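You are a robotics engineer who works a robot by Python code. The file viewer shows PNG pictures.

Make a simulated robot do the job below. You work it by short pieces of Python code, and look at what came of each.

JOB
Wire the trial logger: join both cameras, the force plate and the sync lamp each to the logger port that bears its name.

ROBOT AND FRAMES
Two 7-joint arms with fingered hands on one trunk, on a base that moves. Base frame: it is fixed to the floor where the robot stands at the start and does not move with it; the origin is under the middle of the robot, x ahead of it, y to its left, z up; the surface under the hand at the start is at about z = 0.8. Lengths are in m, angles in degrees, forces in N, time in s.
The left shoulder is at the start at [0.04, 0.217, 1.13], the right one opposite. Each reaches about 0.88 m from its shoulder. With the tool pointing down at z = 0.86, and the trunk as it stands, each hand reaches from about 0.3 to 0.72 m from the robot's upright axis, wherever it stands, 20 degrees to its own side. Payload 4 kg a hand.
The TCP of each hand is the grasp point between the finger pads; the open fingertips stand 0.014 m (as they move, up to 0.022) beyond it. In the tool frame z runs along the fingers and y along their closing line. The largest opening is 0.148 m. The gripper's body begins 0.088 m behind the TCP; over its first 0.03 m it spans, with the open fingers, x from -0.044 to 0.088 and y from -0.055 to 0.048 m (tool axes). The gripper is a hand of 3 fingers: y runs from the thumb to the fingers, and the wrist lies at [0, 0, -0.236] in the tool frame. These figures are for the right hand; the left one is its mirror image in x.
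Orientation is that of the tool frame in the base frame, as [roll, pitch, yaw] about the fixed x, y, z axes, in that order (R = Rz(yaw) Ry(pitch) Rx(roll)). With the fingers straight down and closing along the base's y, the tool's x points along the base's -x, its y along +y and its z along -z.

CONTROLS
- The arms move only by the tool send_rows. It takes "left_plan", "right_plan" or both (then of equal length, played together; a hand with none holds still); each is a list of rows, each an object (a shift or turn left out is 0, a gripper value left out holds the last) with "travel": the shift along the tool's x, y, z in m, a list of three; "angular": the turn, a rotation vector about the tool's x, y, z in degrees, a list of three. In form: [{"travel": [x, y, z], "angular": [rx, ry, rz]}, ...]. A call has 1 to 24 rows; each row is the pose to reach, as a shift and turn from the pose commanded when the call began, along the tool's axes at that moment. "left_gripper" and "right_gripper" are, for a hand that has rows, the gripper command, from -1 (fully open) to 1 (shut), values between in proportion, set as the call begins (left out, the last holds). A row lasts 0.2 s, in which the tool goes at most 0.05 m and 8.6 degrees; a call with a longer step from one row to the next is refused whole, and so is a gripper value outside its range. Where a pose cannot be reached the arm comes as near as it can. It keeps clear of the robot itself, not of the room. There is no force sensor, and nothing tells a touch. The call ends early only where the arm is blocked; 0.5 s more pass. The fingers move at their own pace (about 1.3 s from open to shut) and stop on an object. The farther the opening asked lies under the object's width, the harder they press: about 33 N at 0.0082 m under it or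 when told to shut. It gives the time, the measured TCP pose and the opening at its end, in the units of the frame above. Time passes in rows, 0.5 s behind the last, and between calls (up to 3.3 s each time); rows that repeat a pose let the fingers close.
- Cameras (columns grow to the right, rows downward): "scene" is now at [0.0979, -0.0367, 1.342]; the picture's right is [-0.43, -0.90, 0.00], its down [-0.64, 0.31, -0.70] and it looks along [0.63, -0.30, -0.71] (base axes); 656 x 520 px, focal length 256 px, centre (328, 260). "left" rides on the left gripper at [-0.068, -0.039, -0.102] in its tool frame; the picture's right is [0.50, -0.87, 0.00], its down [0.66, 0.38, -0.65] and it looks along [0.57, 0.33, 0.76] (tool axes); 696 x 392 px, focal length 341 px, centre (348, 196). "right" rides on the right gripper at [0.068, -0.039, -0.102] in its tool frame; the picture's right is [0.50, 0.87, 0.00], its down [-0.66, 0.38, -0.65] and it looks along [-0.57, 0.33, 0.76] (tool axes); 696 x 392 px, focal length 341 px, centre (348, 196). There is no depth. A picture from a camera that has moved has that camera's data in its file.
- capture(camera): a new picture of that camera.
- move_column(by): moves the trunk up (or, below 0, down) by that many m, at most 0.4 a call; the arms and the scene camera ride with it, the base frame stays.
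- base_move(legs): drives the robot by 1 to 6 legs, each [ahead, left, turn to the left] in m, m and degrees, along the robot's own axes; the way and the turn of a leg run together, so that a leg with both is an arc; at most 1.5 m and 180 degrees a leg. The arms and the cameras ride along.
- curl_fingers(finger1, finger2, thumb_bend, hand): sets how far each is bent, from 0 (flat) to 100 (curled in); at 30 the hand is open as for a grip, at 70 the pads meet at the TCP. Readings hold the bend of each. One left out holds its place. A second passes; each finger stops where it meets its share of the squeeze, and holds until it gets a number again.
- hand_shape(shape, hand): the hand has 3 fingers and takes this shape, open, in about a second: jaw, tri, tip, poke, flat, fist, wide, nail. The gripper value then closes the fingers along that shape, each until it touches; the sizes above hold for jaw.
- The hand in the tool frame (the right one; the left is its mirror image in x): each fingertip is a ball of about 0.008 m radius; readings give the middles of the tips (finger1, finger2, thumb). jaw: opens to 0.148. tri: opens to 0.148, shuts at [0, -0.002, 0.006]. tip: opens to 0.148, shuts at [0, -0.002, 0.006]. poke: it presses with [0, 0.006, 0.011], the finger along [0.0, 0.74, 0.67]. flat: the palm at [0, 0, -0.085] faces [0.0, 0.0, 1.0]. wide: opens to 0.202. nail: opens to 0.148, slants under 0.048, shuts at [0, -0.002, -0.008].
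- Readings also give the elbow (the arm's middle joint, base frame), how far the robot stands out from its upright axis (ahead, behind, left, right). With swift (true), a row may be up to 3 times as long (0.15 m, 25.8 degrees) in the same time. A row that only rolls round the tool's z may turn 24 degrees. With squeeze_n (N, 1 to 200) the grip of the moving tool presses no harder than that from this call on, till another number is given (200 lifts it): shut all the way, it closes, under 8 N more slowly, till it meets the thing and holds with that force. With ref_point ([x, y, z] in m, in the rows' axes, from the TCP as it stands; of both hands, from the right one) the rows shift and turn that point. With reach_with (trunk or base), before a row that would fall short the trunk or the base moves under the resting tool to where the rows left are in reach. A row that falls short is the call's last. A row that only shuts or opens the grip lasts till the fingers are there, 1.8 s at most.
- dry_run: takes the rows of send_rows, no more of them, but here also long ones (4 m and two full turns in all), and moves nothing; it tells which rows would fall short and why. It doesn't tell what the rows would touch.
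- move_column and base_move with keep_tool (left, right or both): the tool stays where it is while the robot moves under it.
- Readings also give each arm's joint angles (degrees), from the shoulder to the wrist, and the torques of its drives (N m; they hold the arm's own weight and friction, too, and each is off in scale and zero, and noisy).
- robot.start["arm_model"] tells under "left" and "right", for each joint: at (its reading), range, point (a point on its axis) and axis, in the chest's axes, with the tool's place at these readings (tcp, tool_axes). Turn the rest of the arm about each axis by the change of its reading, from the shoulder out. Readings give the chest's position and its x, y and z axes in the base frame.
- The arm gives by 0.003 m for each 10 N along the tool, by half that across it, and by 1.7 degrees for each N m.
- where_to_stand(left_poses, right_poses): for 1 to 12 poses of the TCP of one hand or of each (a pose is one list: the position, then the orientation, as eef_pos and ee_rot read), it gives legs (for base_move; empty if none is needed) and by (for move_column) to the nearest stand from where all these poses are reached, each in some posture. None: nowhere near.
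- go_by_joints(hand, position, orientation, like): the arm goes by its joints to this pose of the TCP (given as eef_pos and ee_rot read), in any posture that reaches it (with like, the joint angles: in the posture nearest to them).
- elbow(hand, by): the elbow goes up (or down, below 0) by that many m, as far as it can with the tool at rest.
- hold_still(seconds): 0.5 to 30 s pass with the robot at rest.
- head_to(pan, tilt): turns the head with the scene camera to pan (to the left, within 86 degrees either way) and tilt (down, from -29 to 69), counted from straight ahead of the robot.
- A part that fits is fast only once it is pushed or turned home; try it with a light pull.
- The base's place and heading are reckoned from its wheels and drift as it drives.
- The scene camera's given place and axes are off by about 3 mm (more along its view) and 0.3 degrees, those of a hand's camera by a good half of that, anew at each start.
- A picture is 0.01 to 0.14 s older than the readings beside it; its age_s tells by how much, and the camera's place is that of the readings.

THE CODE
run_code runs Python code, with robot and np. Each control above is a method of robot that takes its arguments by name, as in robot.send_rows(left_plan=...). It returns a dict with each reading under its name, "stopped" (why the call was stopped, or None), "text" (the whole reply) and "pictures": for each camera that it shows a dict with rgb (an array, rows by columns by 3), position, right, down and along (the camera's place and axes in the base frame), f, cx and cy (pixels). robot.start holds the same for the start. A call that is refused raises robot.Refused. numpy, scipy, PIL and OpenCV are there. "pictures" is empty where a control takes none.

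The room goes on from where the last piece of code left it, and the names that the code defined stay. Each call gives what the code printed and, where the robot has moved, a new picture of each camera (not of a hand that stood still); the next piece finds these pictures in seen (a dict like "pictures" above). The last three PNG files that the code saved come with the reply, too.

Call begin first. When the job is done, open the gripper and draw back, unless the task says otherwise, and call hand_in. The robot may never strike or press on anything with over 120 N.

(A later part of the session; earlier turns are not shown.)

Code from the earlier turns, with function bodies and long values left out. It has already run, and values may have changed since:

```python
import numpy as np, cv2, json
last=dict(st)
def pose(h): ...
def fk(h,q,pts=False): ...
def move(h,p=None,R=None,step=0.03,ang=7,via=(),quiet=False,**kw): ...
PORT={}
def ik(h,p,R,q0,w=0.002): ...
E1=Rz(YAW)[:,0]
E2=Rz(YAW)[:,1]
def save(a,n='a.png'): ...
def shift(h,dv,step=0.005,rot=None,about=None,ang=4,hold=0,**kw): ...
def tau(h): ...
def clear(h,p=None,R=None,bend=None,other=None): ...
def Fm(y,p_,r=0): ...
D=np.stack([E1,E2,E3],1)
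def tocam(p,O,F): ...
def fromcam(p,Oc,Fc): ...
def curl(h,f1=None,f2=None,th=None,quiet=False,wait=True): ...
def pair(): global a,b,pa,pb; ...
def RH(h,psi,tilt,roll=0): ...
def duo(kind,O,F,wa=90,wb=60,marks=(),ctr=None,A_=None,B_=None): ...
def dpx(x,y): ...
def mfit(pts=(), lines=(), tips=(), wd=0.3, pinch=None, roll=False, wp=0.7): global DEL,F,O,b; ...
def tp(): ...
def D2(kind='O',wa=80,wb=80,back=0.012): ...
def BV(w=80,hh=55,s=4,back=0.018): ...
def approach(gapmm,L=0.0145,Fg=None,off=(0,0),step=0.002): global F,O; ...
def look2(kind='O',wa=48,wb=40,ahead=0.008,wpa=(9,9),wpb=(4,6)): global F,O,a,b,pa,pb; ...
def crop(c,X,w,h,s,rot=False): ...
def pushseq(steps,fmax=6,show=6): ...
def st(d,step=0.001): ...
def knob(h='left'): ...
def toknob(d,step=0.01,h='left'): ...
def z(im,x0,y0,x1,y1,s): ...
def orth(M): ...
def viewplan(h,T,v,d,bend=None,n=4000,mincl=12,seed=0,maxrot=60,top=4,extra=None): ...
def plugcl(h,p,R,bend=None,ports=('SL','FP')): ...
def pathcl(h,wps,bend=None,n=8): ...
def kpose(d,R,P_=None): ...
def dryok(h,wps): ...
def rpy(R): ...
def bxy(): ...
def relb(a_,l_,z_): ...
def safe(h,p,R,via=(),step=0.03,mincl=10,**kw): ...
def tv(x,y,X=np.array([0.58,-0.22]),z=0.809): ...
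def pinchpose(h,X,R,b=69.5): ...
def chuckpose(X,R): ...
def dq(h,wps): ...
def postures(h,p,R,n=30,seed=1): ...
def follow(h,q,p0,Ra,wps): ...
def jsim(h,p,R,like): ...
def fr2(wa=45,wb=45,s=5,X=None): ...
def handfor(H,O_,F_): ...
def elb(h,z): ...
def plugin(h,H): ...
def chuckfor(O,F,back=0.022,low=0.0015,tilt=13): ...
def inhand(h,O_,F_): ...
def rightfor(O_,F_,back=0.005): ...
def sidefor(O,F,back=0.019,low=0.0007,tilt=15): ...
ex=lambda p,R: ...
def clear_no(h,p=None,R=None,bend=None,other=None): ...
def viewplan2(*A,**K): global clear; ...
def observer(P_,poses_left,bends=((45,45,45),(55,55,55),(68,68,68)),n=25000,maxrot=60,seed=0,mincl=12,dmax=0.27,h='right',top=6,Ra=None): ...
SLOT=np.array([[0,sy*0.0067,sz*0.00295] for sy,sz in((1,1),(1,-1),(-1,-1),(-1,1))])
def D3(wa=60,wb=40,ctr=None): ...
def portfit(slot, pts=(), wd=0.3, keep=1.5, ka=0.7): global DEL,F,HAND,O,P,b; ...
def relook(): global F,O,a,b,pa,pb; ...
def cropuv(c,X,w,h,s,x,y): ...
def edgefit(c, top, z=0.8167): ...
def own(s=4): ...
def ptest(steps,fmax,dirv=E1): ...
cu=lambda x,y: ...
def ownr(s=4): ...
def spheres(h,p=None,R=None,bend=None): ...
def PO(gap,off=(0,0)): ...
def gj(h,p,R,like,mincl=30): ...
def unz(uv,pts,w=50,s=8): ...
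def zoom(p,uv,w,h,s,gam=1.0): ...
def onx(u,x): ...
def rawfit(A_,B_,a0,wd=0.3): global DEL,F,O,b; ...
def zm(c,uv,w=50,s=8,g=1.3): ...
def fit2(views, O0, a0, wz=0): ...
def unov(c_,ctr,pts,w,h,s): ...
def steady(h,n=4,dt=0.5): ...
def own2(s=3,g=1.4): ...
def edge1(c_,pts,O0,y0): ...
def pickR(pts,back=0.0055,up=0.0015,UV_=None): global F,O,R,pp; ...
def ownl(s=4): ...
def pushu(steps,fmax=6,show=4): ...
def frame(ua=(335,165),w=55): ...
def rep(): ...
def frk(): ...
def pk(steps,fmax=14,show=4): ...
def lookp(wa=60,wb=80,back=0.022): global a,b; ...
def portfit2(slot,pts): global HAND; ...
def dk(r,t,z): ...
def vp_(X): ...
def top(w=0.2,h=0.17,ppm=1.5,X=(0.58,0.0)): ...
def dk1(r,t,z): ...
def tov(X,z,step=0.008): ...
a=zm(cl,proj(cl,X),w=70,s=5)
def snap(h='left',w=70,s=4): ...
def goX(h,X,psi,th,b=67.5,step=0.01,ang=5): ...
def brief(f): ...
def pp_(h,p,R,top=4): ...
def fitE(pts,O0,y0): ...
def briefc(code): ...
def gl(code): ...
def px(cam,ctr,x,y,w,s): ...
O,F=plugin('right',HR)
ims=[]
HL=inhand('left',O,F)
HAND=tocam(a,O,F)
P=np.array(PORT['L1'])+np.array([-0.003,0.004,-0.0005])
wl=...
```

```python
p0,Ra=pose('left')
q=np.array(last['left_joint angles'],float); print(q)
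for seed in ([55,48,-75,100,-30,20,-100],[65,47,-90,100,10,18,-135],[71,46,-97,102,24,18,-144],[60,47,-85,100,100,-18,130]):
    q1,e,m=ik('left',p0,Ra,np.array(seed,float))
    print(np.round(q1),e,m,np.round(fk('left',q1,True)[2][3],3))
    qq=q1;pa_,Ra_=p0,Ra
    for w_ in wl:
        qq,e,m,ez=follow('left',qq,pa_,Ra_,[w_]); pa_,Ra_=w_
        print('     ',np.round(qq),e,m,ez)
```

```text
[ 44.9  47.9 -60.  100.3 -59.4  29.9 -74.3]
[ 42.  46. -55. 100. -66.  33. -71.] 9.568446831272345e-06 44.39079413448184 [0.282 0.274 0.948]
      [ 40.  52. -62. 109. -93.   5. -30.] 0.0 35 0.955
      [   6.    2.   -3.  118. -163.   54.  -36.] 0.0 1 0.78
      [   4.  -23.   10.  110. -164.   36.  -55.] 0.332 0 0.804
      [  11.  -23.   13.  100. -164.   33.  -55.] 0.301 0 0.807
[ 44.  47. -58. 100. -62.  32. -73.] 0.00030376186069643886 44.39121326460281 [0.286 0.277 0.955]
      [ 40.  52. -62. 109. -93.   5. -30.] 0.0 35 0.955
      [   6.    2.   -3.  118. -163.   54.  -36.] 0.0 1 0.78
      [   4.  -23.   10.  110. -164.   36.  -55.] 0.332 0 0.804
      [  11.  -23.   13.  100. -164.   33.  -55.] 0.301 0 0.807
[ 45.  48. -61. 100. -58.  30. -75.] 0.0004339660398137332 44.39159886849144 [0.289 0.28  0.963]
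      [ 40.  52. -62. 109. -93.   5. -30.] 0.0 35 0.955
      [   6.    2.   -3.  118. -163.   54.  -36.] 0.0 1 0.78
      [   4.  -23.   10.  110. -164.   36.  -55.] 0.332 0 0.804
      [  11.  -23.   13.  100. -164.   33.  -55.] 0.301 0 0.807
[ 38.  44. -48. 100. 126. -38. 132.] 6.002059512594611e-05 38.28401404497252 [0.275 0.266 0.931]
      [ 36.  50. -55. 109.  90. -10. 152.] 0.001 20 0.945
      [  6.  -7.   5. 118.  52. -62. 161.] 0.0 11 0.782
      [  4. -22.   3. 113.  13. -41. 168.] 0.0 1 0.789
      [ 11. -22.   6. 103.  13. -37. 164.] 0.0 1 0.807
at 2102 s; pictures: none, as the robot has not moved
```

```python
shift('right',-E2*0.04,step=0.02)
elb('left',1.04)
steady('left',2)
for g,of,y in [(120,(-35,48),-52),(105,(-25,45),-40),(95,(-15,42),-28)]:
    w_=handfor(HL,PO(g,of),Fm(y,0,0))
    move('left',*w_,step=0.01,ang=3)
    print('   elbow',last['left_elbow'])
    if last['left_elbow'][2]<0.95: elb('left',1.0)
```

```text
elbow [0.3122, 0.2939, 1.0285] [64.0, 51.4, -89.0, 100.4, -9.5, 20.4, -111.7]
left tips [[-13.3, 9.3, 6.7], [16.1, 8.8, 6.9], [-0.2, -41.4, 6.0]] swing [0. 0. 0.]
left at [ 0.5524 -0.1207  0.8967] err mm [-1.2 -1.6 -1.1] deg [ 0.1  0.4 -0.1] q [48.0, 53.7, -72.8, 109.8, -4.7, 0.8, -113.1]
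   elbow [0.2707, 0.303, 0.9836]
left at [ 0.5653 -0.114   0.8963] err mm [ 0.2 -0.7  1.5] deg [-0.4 -0.3  0.1] q [37.0, 50.3, -60.9, 115.2, -2.1, -17.4, -111.8]
   elbow [0.2539, 0.2958, 0.9481]
  elbow [0.2796, 0.3024, 0.9875] [50.8, 53.4, -80.3, 115.3, -31.2, -22.6, -73.9]
left at [ 0.5748 -0.1066  0.8904] err mm [ 2.4  1.2 -1.4] deg [-0.  -0.2 -0. ] q [49.5, 50.5, -81.6, 119.6, -19.4, -44.2, -75.1]
   elbow [0.2856, 0.2877, 0.9764]
at 2111 s; pictures: scene, right, left
```

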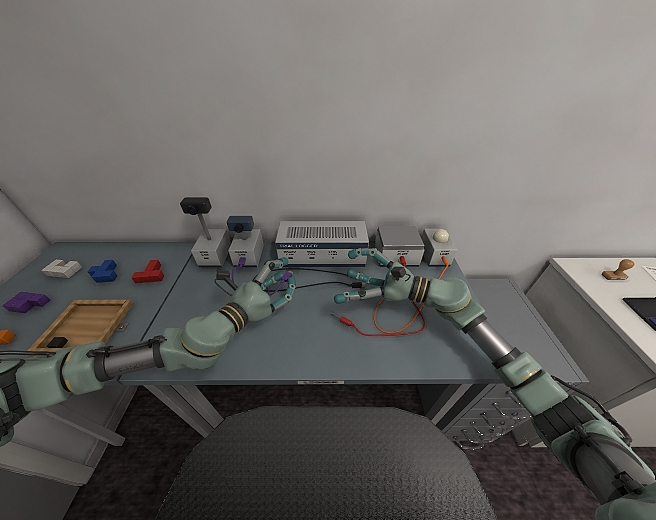

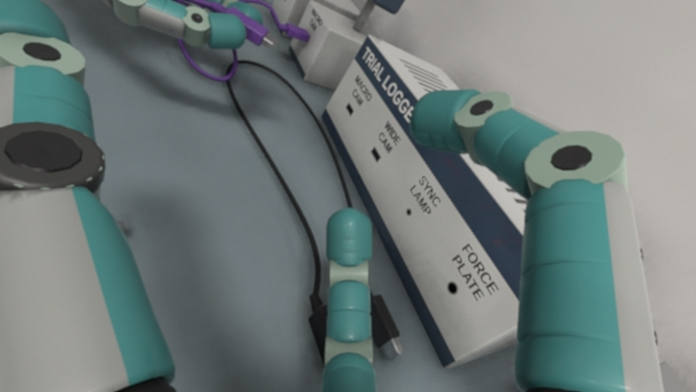

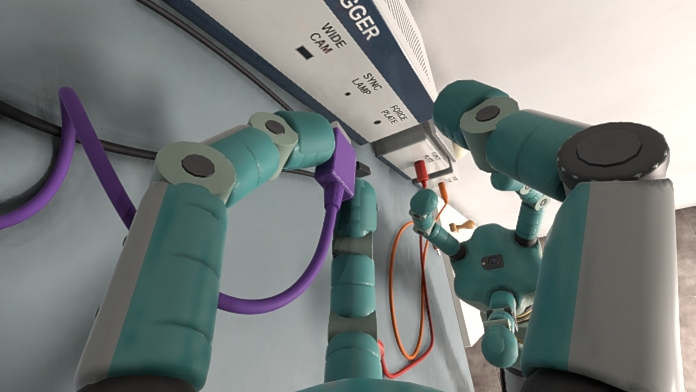

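```python
for g,of,y in [(80,(-8,36),-16),(65,(0,28),-6),(50,(0,18),0)]:
    w_=handfor(HL,PO(g,of),Fm(y,0,0))
    print(dq('left',[w_]))
    move('left',*w_,step=0.01,ang=3)
    print('   elbow',last['left_elbow'])
    if last['left_elbow'][2]<0.95: elb('left',1.0)
ob=observer(P,[handfor(HL,PO(15),D),handfor(HL,PO(-4),D),(kpose([-46,0,0],RH('left',0,13)),RH('left',0,13))],n=20000)
```

```text
ok
left at [ 0.5826 -0.1053  0.8855] err mm [-2.6  1.2 -0.3] deg [0.1 0.1 0.3] q [45.7, 44.0, -78.4, 121.2, -10.6, -65.4, -75.0]
   elbow [0.293, 0.2575, 0.9453]
  elbow [0.3293, 0.2549, 0.9973] [61.2, 44.3, -98.9, 121.2, -10.6, -74.0, -57.9]
ok
left at [ 0.599  -0.1058  0.8777] err mm [-0.3 -2.  -0.1] deg [-0.  -0.1 -0.3] q [56.7, 38.6, -93.6, 118.0, -4.1, -86.5, -57.2]
   elbow [0.3339, 0.2247, 0.9716]
ok
left at [ 0.6137 -0.1071  0.8674] err mm [ 0.1  0.5 -0.4] deg [0.  0.3 0.3] q [53.9, 33.8, -90.0, 113.3, -1.0, -93.2, -56.3]
   elbow [0.3397, 0.1963, 0.9513]
246 [ 0.646 -0.19   0.855] (68, 68, 68) d 0.197 az 62 el 38 rot 27 [384.  64.] {'desk': 17, 'L1': 12}
250 [ 0.655 -0.206  0.868] (68, 68, 68) d 0.213 az 58 el 34 rot 16 [320.  65.] {'desk': 27, 'L1': 13}
258 [ 0.632 -0.194  0.862] (68, 68, 68) d 0.208 az 66 el 38 rot 33 [414.  69.] {'desk': 21, 'L1': 18}
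260 [ 0.716 -0.231  0.973] (68, 68, 68) d 0.255 az 72 el 37 rot 37 [77. 75.] {'desk': 101, 'L1': 20}
263 [ 0.596 -0.232  0.855] (68, 68, 68) d 0.236 az 63 el 33 rot 51 [567.  88.] {'desk': 23, 'L1': 16}
268 [ 0.622 -0.216  0.865] (68, 68, 68) d 0.223 az 57 el 39 rot 42 [469.  56.] {'desk': 36, 'L1': 30}
at 2116 s; pictures: scene, right, left
```

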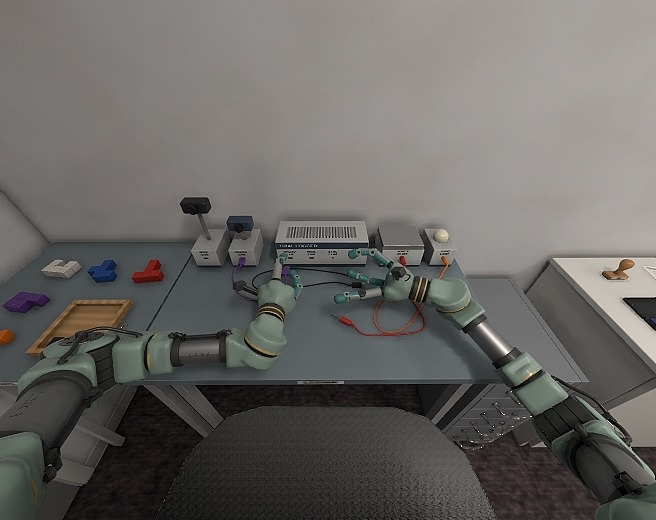

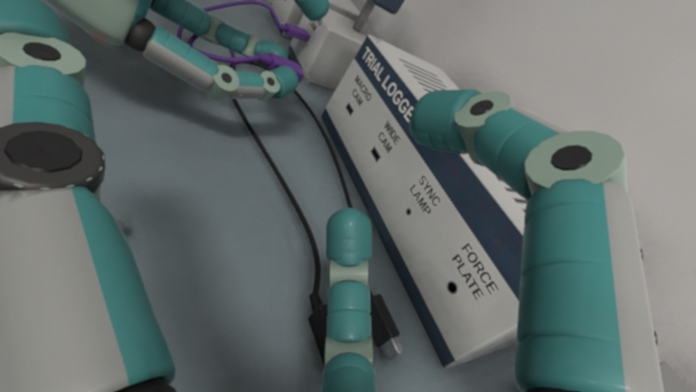

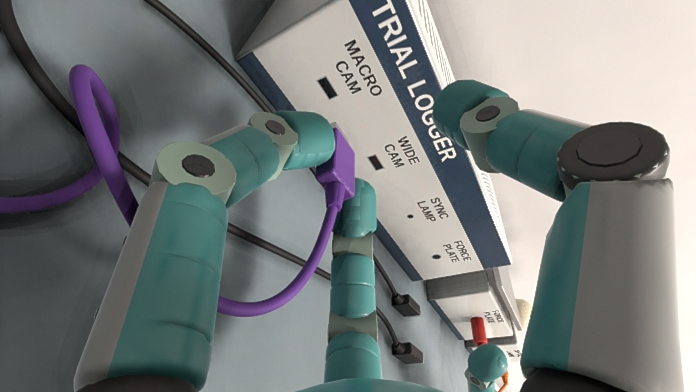

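```python
po,Ro=ob[1][1],ob[1][2]
curl('right',68,68,68)
wr=[(po-0.03*E1-0.02*E2+[0,0,0.02],Ro),(po,Ro)]
print(dq('right',wr),pathcl('right',wr,bend=(68,68,68)))
move('right',po,Ro,via=[wr[0]],step=0.02)
w_=handfor(HL,PO(15),D); move('left',*w_,step=0.006)
print(last['left_elbow'])
DEL=np.zeros(3)
pair()
O,F=fromcam(a,*HAND)
def DP(wa=50,wb=50,back=0.012): duo('U',O,F,wa=wa,wb=wb,marks=list(P+SLOT@D.T),ctr=P-E1*back)
print(SLOT)
DP()
```

```text
bend [68.0, 68.0, 68.0] tips [[11.0, 5.3, 5.5], [-10.7, 5.8, 5.9], [-0.2, -11.9, 5.9]]
ok {'desk': 27, 'L1': 13, 'other': 50}
right at [ 0.6541 -0.2054  0.8671] err mm [-1.1  0.9 -0.4] deg [-0.1 -0.1 -0.3] q [48.1, 22.5, -51.0, 76.0, -92.3, 39.5, -148.9]
left at [ 0.648  -0.1114  0.8503] err mm [-0.4 -0.7  0.5] deg [-0.  -0.3 -0.1] q [56.4, 31.7, -92.6, 103.9, -4.4, -85.6, -53.8]
[0.35, 0.1885, 0.9586]
[[ 0.      0.0067  0.0029]
 [ 0.      0.0067 -0.0029]
 [ 0.     -0.0067 -0.0029]
 [ 0.     -0.0067  0.0029]]
at 2124 s; pictures: scene, right, left, a.png
```

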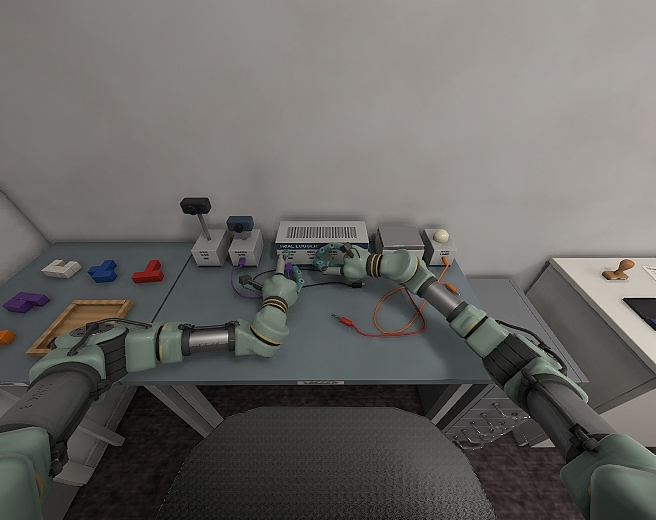

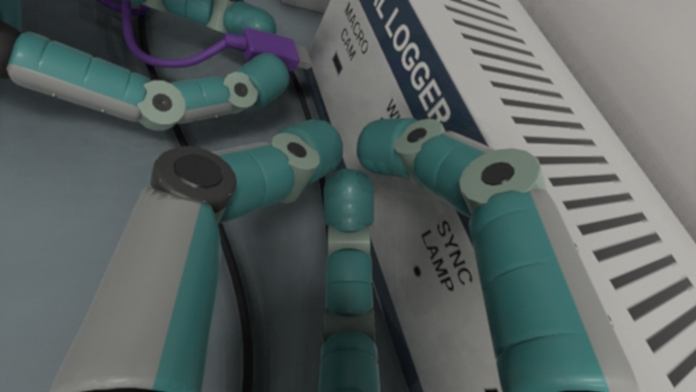

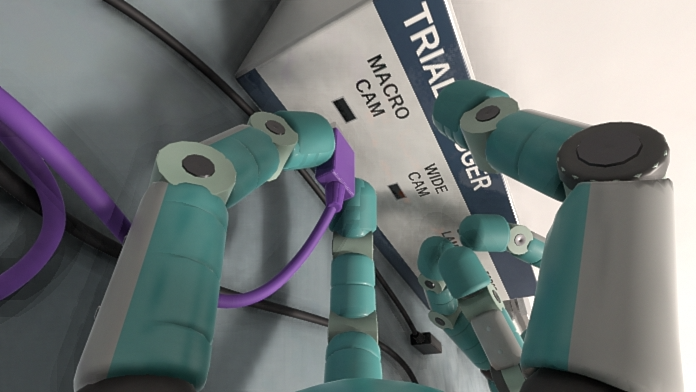

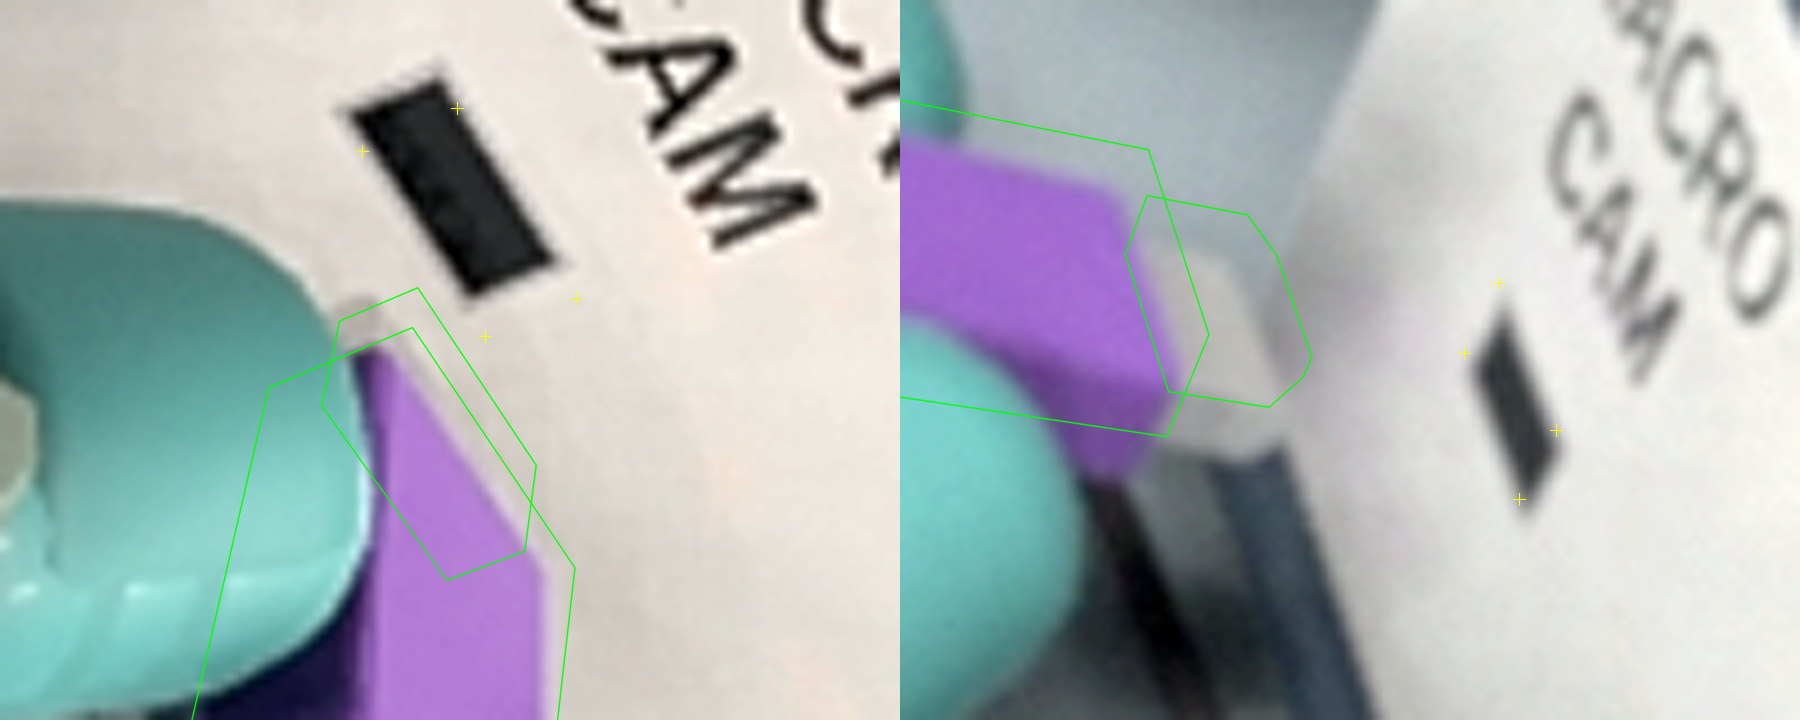

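```python
DP(wa=62,wb=68,back=0.026)
```

```text
at 2124 s; pictures: a.png
```

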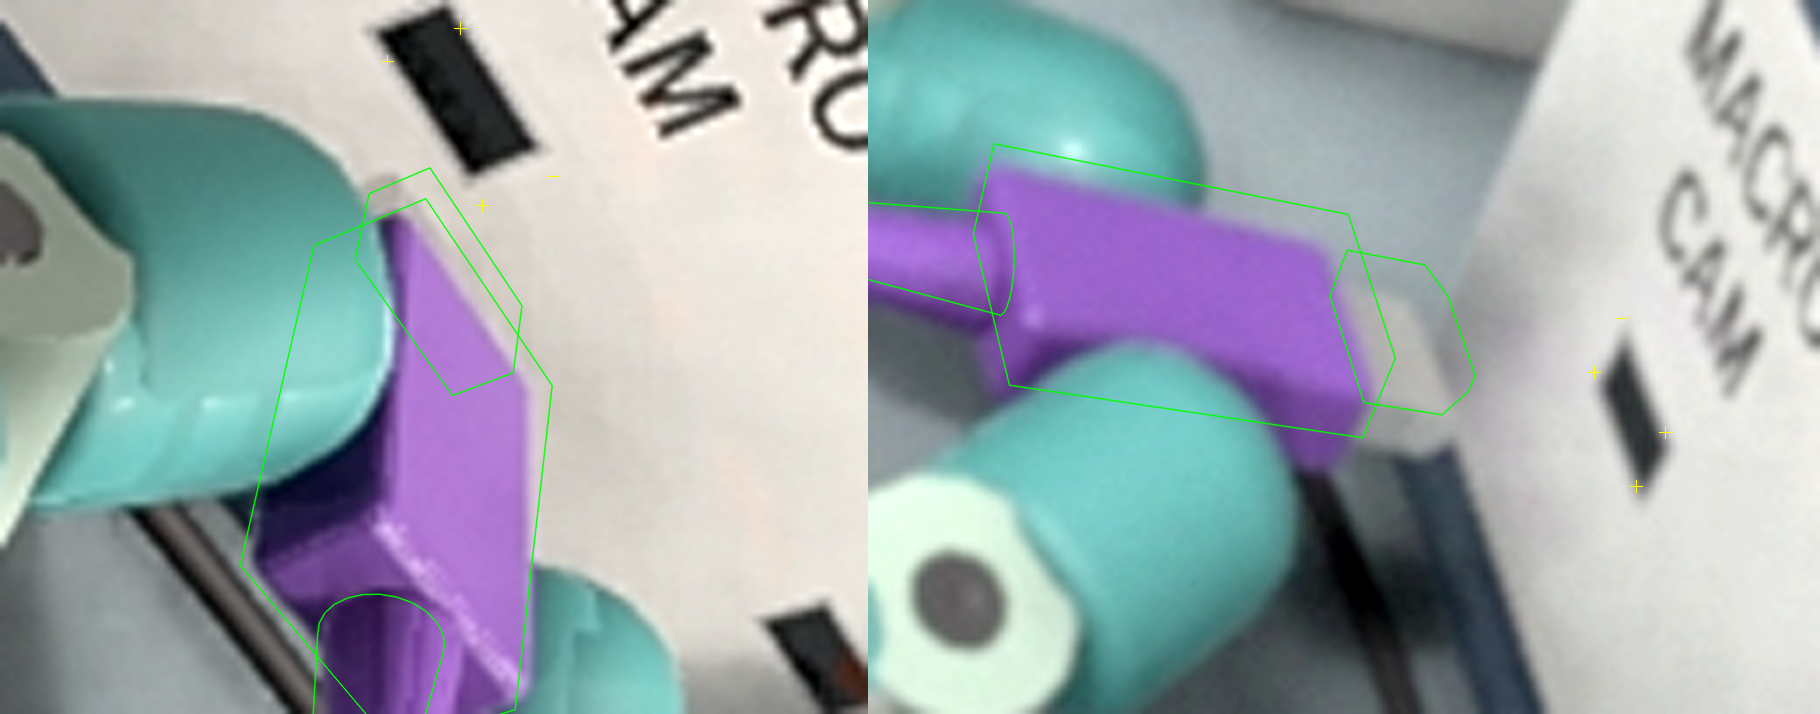

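```python
portfit([(448,3,(1,1)),(373,32,(1,-1)),(472,180,(-1,-1)),(542,148,(-1,1)),(1626,333,(1,1)),(1600,385,(1,-1)),(1642,497,(-1,-1)),(1671,447,(-1,1))],
 [(402,213,(-0.3,7.7,3.7)),(527,378,(-0.3,-7.7,3.7)),(380,522,(-27.7,7.7,3.7)),(527,690,(-27.7,-7.7,3.7)),(253,555,(-27.7,7.7,-3.7)),
  (988,165,(-27.7,7.7,3.7)),(1320,243,(-0.3,7.7,3.7)),(1370,392,(-0.3,-7.7,3.7)),(1335,472,(-0.3,-7.7,-3.7)),(1030,322,(-27.7,-7.7,3.7)),(997,395,(-27.7,-7.7,-3.7))],keep=0.3,ka=0.05)
DP(wa=62,wb=68,back=0.026)
```

```text
res [ 0.2 -0.5  0.5  0.1 -0.1 -0.4  0.  -0.1 -0.2  0.  -0.3  0.3 -0.2  0.5 -0.3  0.1 -0.1 -0.6 -0.6  0.8 -0.1 -0.9 -1.1  0.4  1.2  1.2 -0.3  0.2  0.8  1.   0.5
 -0.2  0.4 -1.5 -0.5 -0.7  0.2  0.3] 
d [2.2 1.3 0.3] dP [ 2.8  0.9 -0.7] dO [ 0.7  0.  -1.7] ypr [ 1.1 -4.   0.3] tip rel port [-18.    1.4  -0.5]
at 2124 s; pictures: a.png
```

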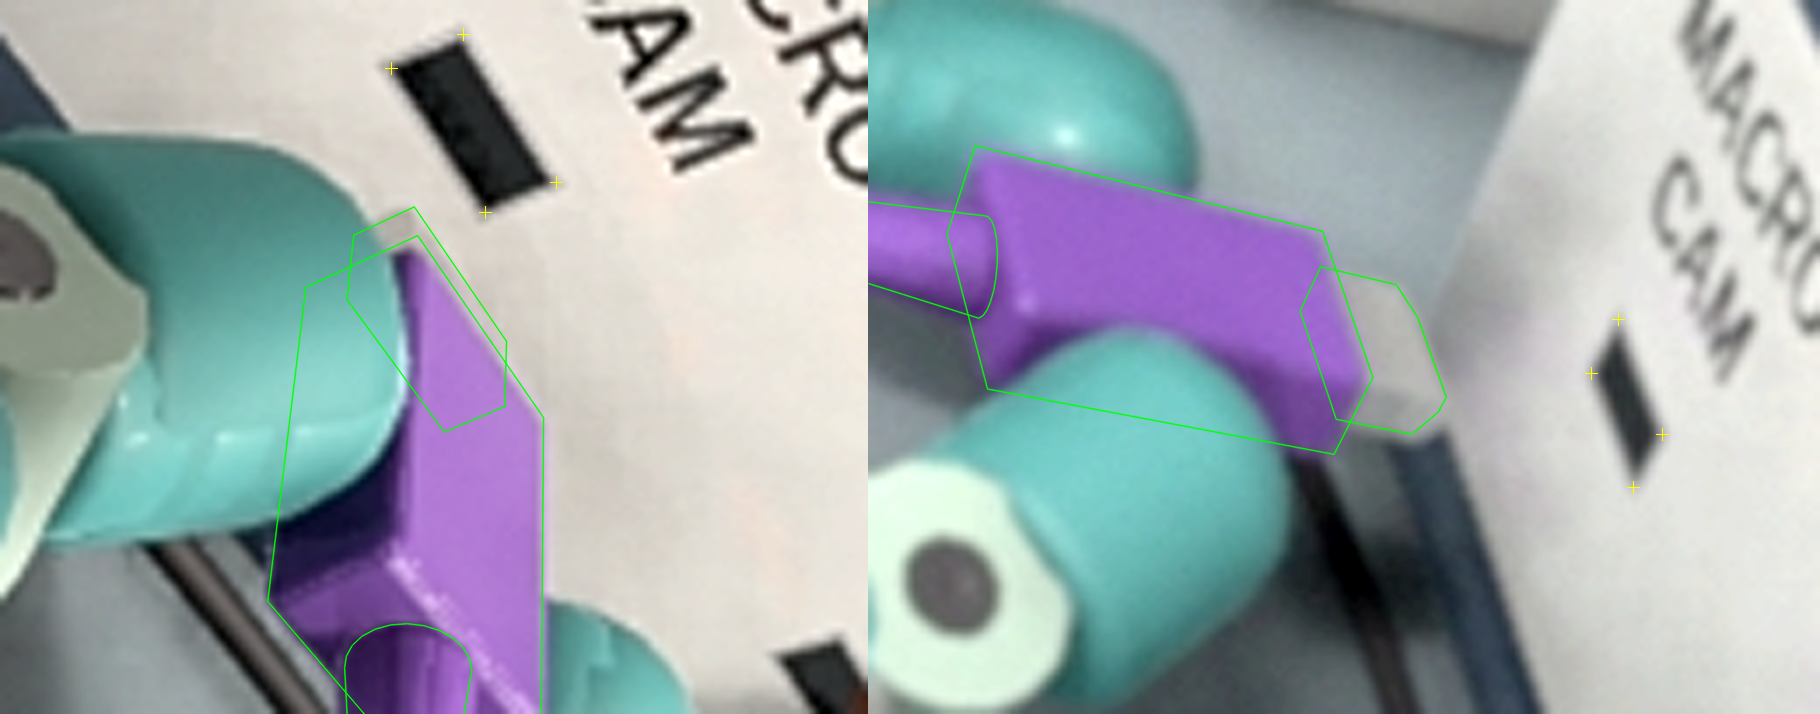

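```python
HL=inhand('left',O,F)
for pt in (0,-1.5,-3,-4):
    print(pt,clear('left',*handfor(HL,PO(-4),Fm(0,pt,0)),bend=(65,65,52)))
approach(5,L=0.0095,Fg=Fm(0,-2,0))
relook(); DP(wa=62,wb=68,back=0.018)
```

```text
0 {'desk': 7, 'L1': 12, 'other': 42}
-1.5 {'desk': 12, 'L1': 11, 'other': 41}
-3 {'desk': 15, 'L1': 10, 'other': 41}
-4 {'desk': 18, 'L1': 9, 'other': 40}
move [12.5 -1.4  0.5] [-0.3 -2.  -1.1]
tip rel port [-6.1 -0.1 -0.3] [ 0.2 -1.8 -0.1]
at 2127 s; pictures: scene, left, a.png
```

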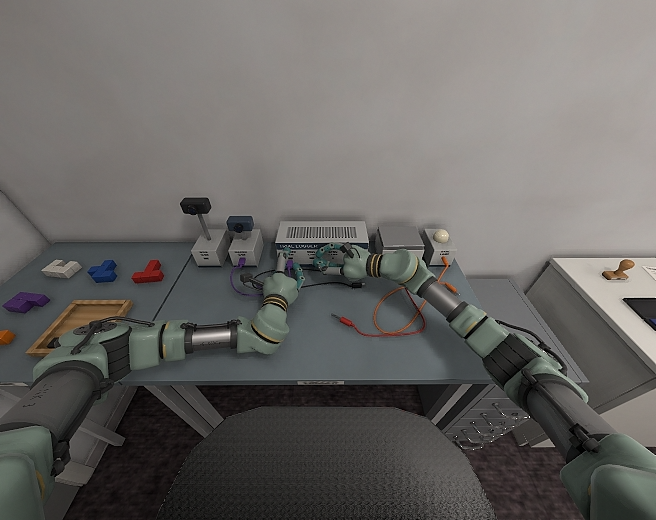

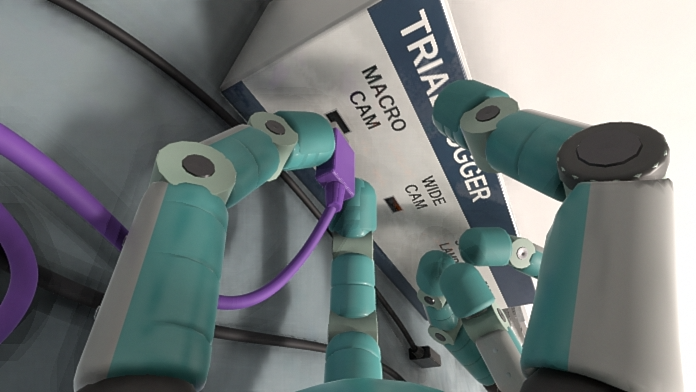

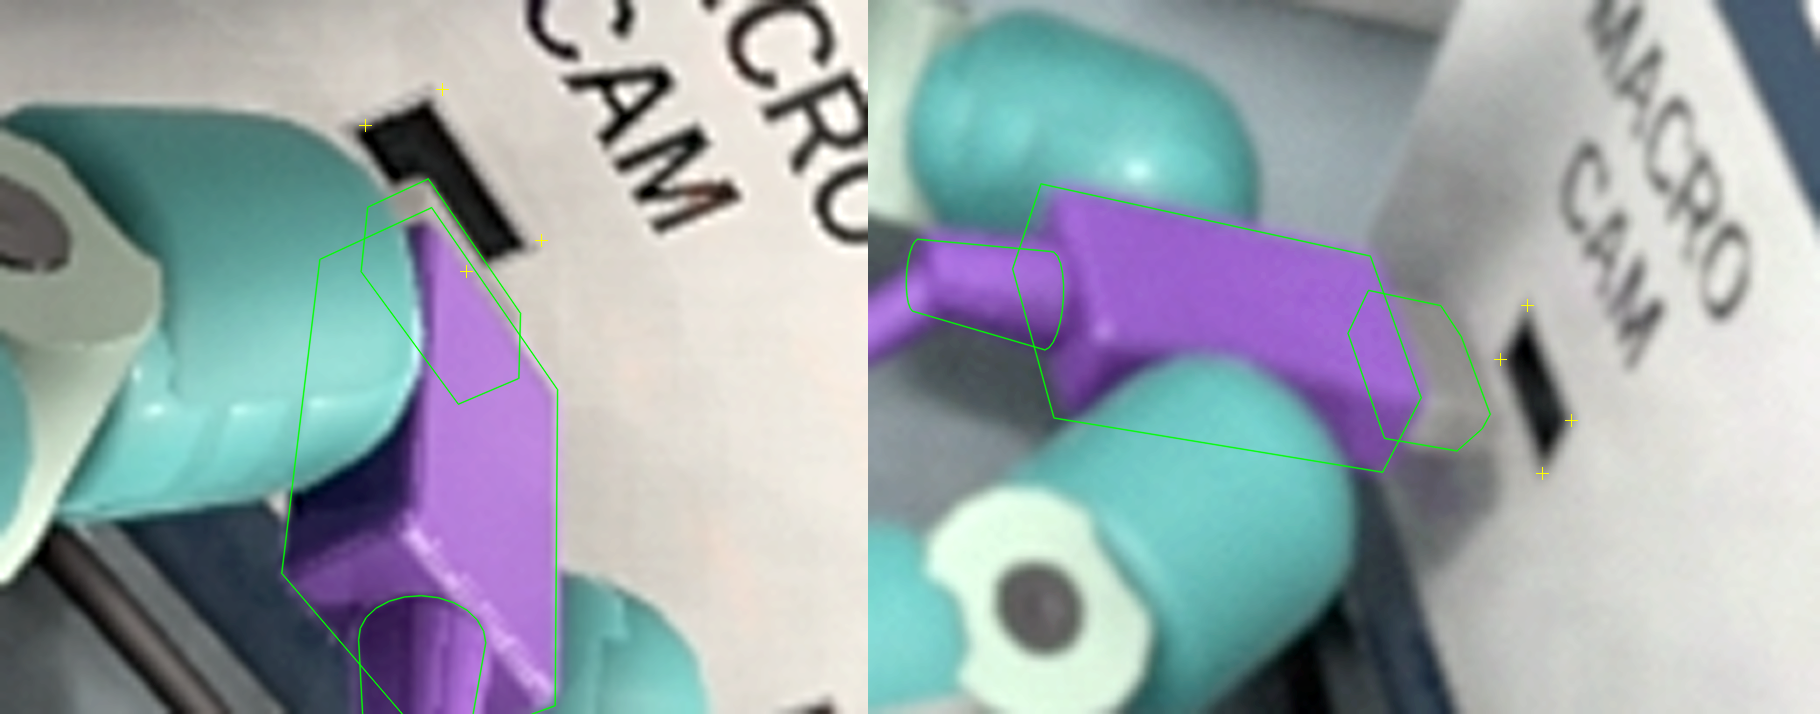

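```python
portfit([(430,97,(1,1)),(353,130,(1,-1)),(527,247,(-1,1)),(1527,312,(1,1)),(1503,362,(1,-1)),(1547,468,(-1,-1)),(1571,422,(-1,1))],
 [(425,222,(-0.3,7.7,3.7)),(553,390,(-0.3,-7.7,3.7)),(412,530,(-27.7,7.7,3.7)),(555,693,(-27.7,-7.7,3.7)),(287,570,(-27.7,7.7,-3.7)),
  (1055,195,(-27.7,7.7,3.7)),(1380,262,(-0.3,7.7,3.7)),(1428,397,(-0.3,-7.7,3.7)),(1393,472,(-0.3,-7.7,-3.7)),(1103,330,(-27.7,-7.7,3.7)),(1068,412,(-27.7,-7.7,-3.7))],keep=1.0,ka=0.3)
approach(2,L=0.0095,Fg=Fm(0,-2,0))
relook(); DP(wa=40,wb=40,back=0.006)
```

```text
res [-0.1 -0.2 -0.   0.1  0.3 -0.2  0.2 -0.6 -0.3 -0.1 -0.5  1.   0.2  0.   0.1 -0.4 -0.1  0.2 -0.6 -0.9 -0.2  0.8  0.7  0.7  0.3 -0.5 -0.3  0.3  0.1  0.  -0.1
 -0.6 -0.3  0.4  0.5 -0. ] 
d [-0.5  0.6 -0.8] dP [-0.5  0.2 -0.8] dO [ 0.1 -0.3 -0.2] ypr [ 0.2 -2.4 -1.5] tip rel port [-5.4 -0.7  0.2]
move [ 2.9  0.7 -0.2] [ 1.5 -0.4 -0.3]
tip rel port [-2.3 -0.8  1.4] [-0.2 -1.9  0.2]
at 2128 s; pictures: scene, left, a.png
```

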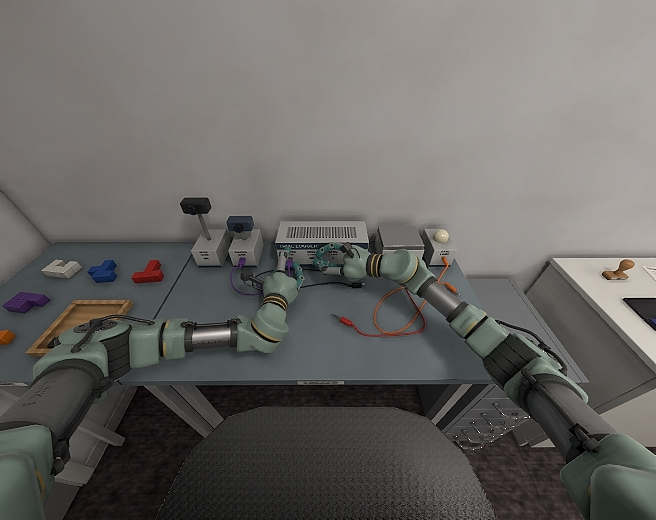

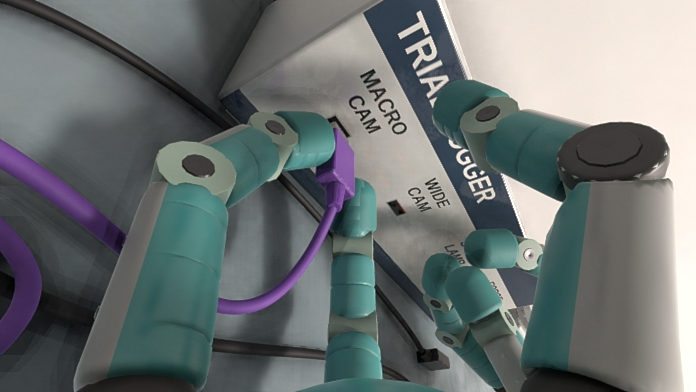

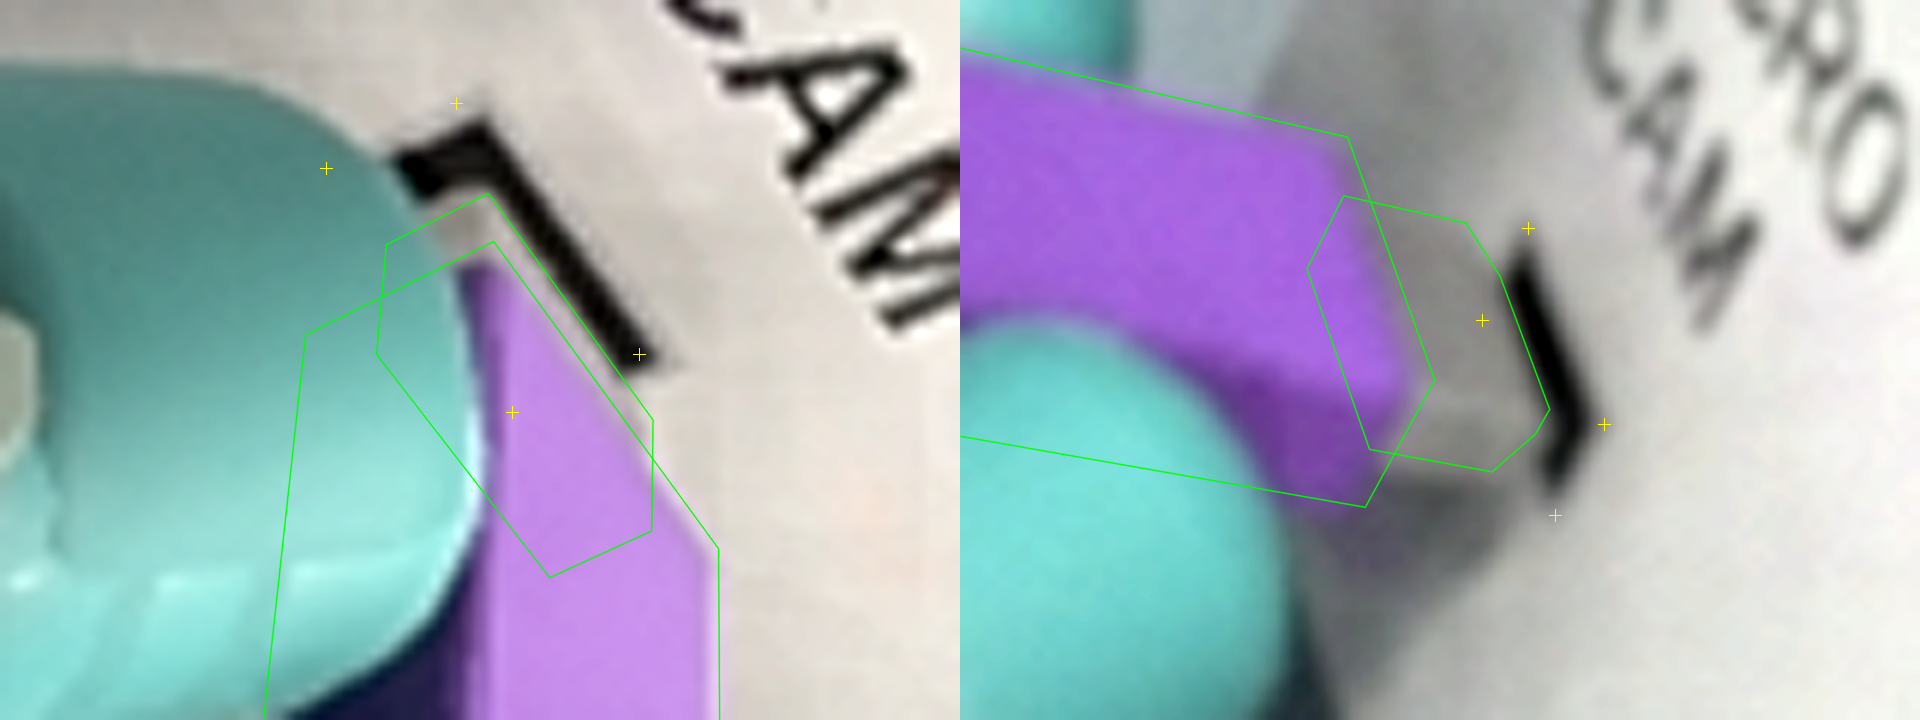

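```python
portfit([(485,115,(1,1)),(667,365,(-1,1)),(1527,235,(1,1)),(1555,508,(-1,-1)),(1600,428,(-1,1))],
 [(492,262,(-0.3,7.7,3.7)),(712,552,(-0.3,-7.7,3.7)),(1337,155,(-0.3,7.7,3.7)),(1412,395,(-0.3,-7.7,3.7)),(1345,525,(-0.3,-7.7,-3.7))],keep=1.5,ka=1.0)
e=(O+F[:,0]*0.0095-P)@D*1000; print(e)
t0=tau('left')
pushu([(0.5,-e[1],-e[2]),(1,0,0),(1,0,0),(1,0,0),(1,0,0)],fmax=5,show=4)
```

```text
res [ 0.2 -0.3  0.1 -0.2 -0.2 -0.4 -0.3  0.9  0.1  0.   0.  -0.1 -0.3  0.4 -0.3  0.4  0.3  0.   0.5 -1. ] 
d [0.5 0.6 0.3] dP [-0.5 -0.6  1. ] dO [-0.1 -0.2 -0.1] ypr [-0.3 -2.   0.3] tip rel port [-1.9 -0.4  0.3]
[-1.3624 -0.4075  0.2816]
mid [-28.7  -0.9  -0.4] F [-0.5  0.8  0.1] [[-13.7, 8.9, 6.2], [16.1, 8.8, 6.9], [-0.2, -41.4, 6.0]]
mid [-28.6  -0.7  -0.9] F [-0.1  0.8 -0.1] [[-13.7, 8.9, 6.2], [16.1, 8.8, 6.9], [-0.2, -41.4, 6.0]]
mid [-26.9   0.6   0.1] F [-1.3  0.7  0.2] [[-13.7, 8.9, 6.2], [16.1, 8.8, 6.9], [-0.2, -41.4, 6.0]]
mid [-27.   -0.5  -0.7] F [-3.2  1.1  0.2] [[-13.7, 8.9, 6.2], [16.1, 8.8, 6.9], [-0.2, -41.4, 6.0]]
mid [-26.5  -0.5  -0.2] F [-3.9  0.9  0.5] [[-13.7, 8.9, 6.2], [16.1, 8.8, 6.9], [-0.2, -41.4, 6.0]]
at 2130 s; pictures: scene, left, a.png
```

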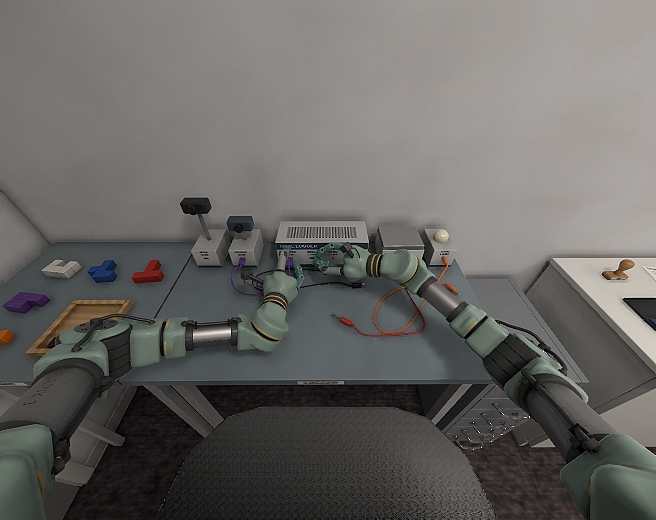

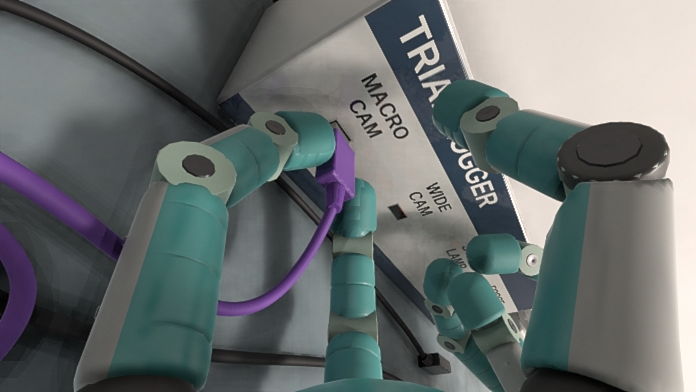

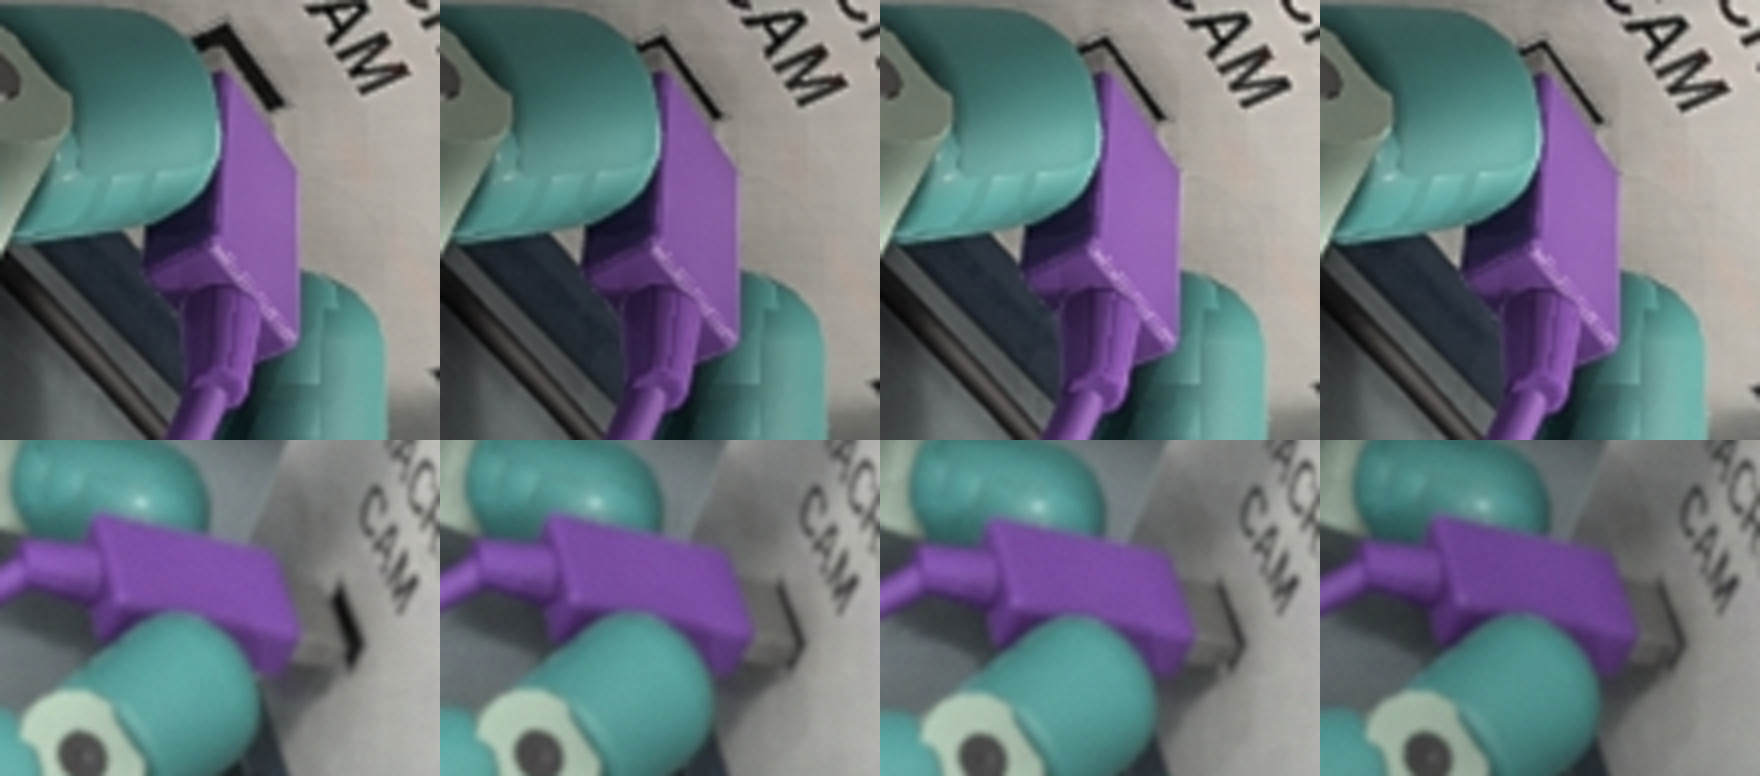

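```python
pushu([(1,0,0),(1,0,0),(1,0,0),(1,0,0)],fmax=8,show=4)
```

```text
mid [-25.9   0.4  -1. ] F [-4.6  1.1  0.7] [[-13.7, 8.9, 6.2], [16.1, 8.8, 6.9], [-0.2, -41.4, 6.0]]
mid [-21.6   0.4  -0.5] F [-1.9  0.6  0.5] [[-13.1, 8.6, 6.4], [16.1, 8.8, 6.9], [-0.2, -41.4, 6.0]]
mid [-23.    2.8   2. ] F [-3.3  0.9  0.5] [[-15.8, 7.5, 5.4], [11.7, 5.9, 5.6], [-0.2, -41.4, 6.0]]
mid [-21.2   2.3   1.6] F [-2.3  0.7  0.6] [[-15.8, 7.5, 5.4], [12.8, 6.7, 6.7], [-0.2, -41.4, 6.0]]
at 2133 s; pictures: scene, left, a.png
```

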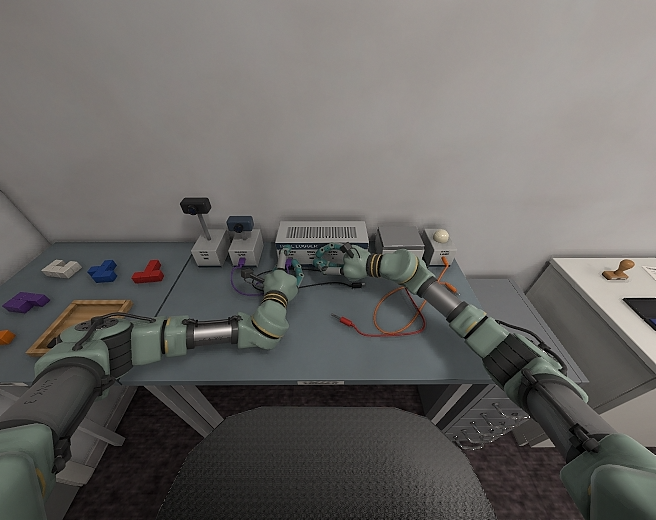

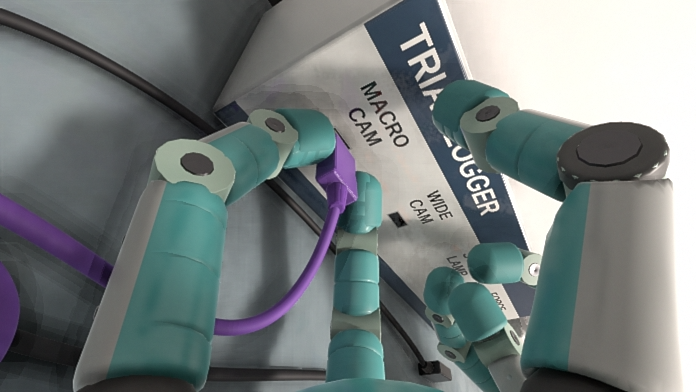

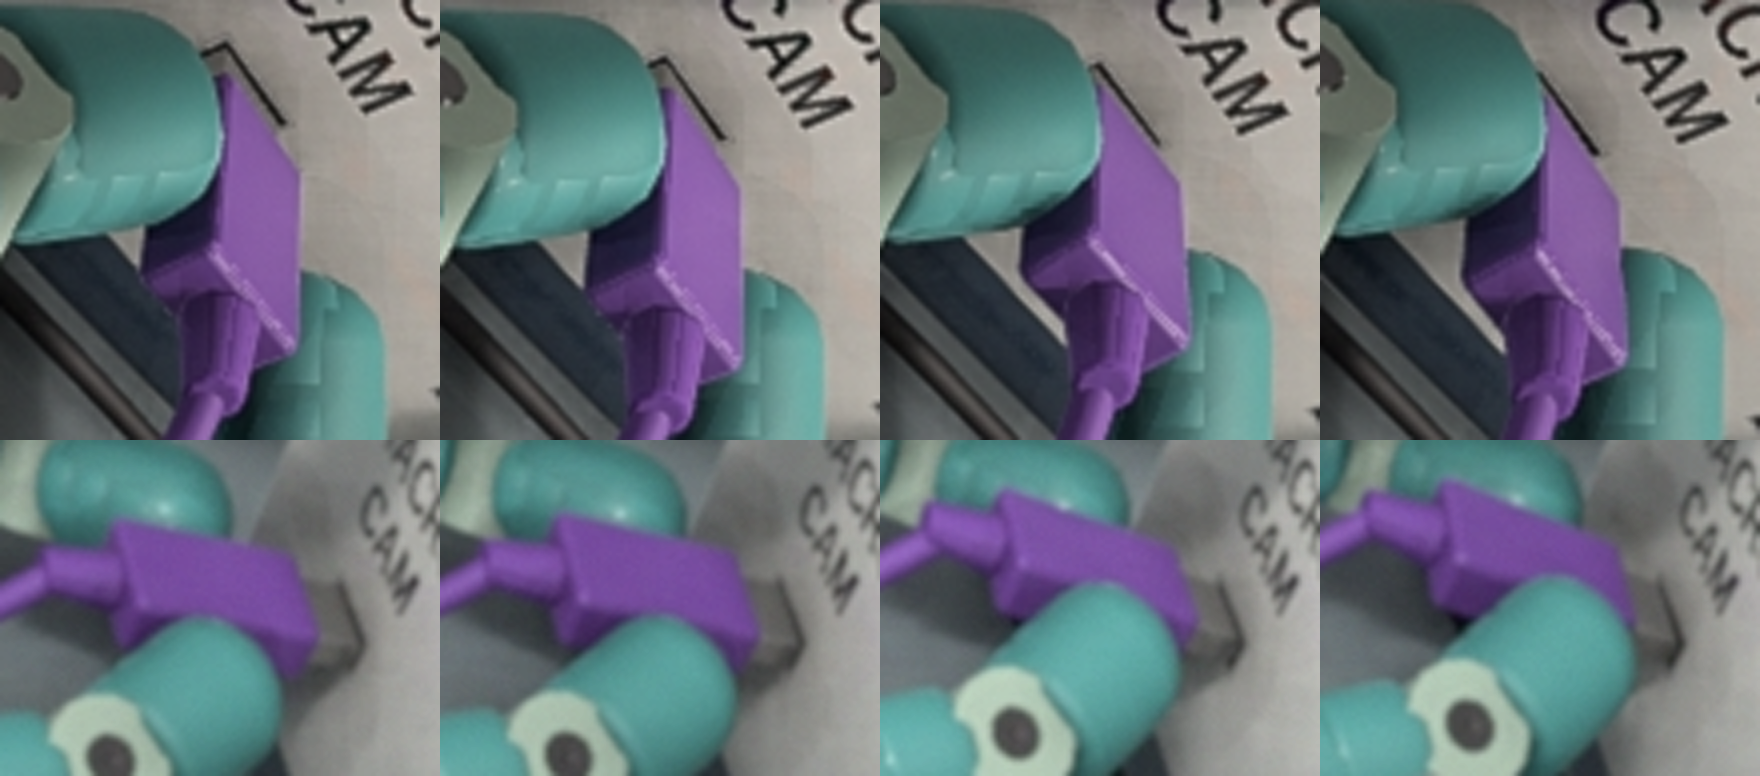

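```python
relook(); DP(wa=55,wb=58,back=0.018)
```

```text
tip rel port [5.7 0.4 0.4] [-0.4 -2.   0.2]
at 2135 s; pictures: scene, a.png
```

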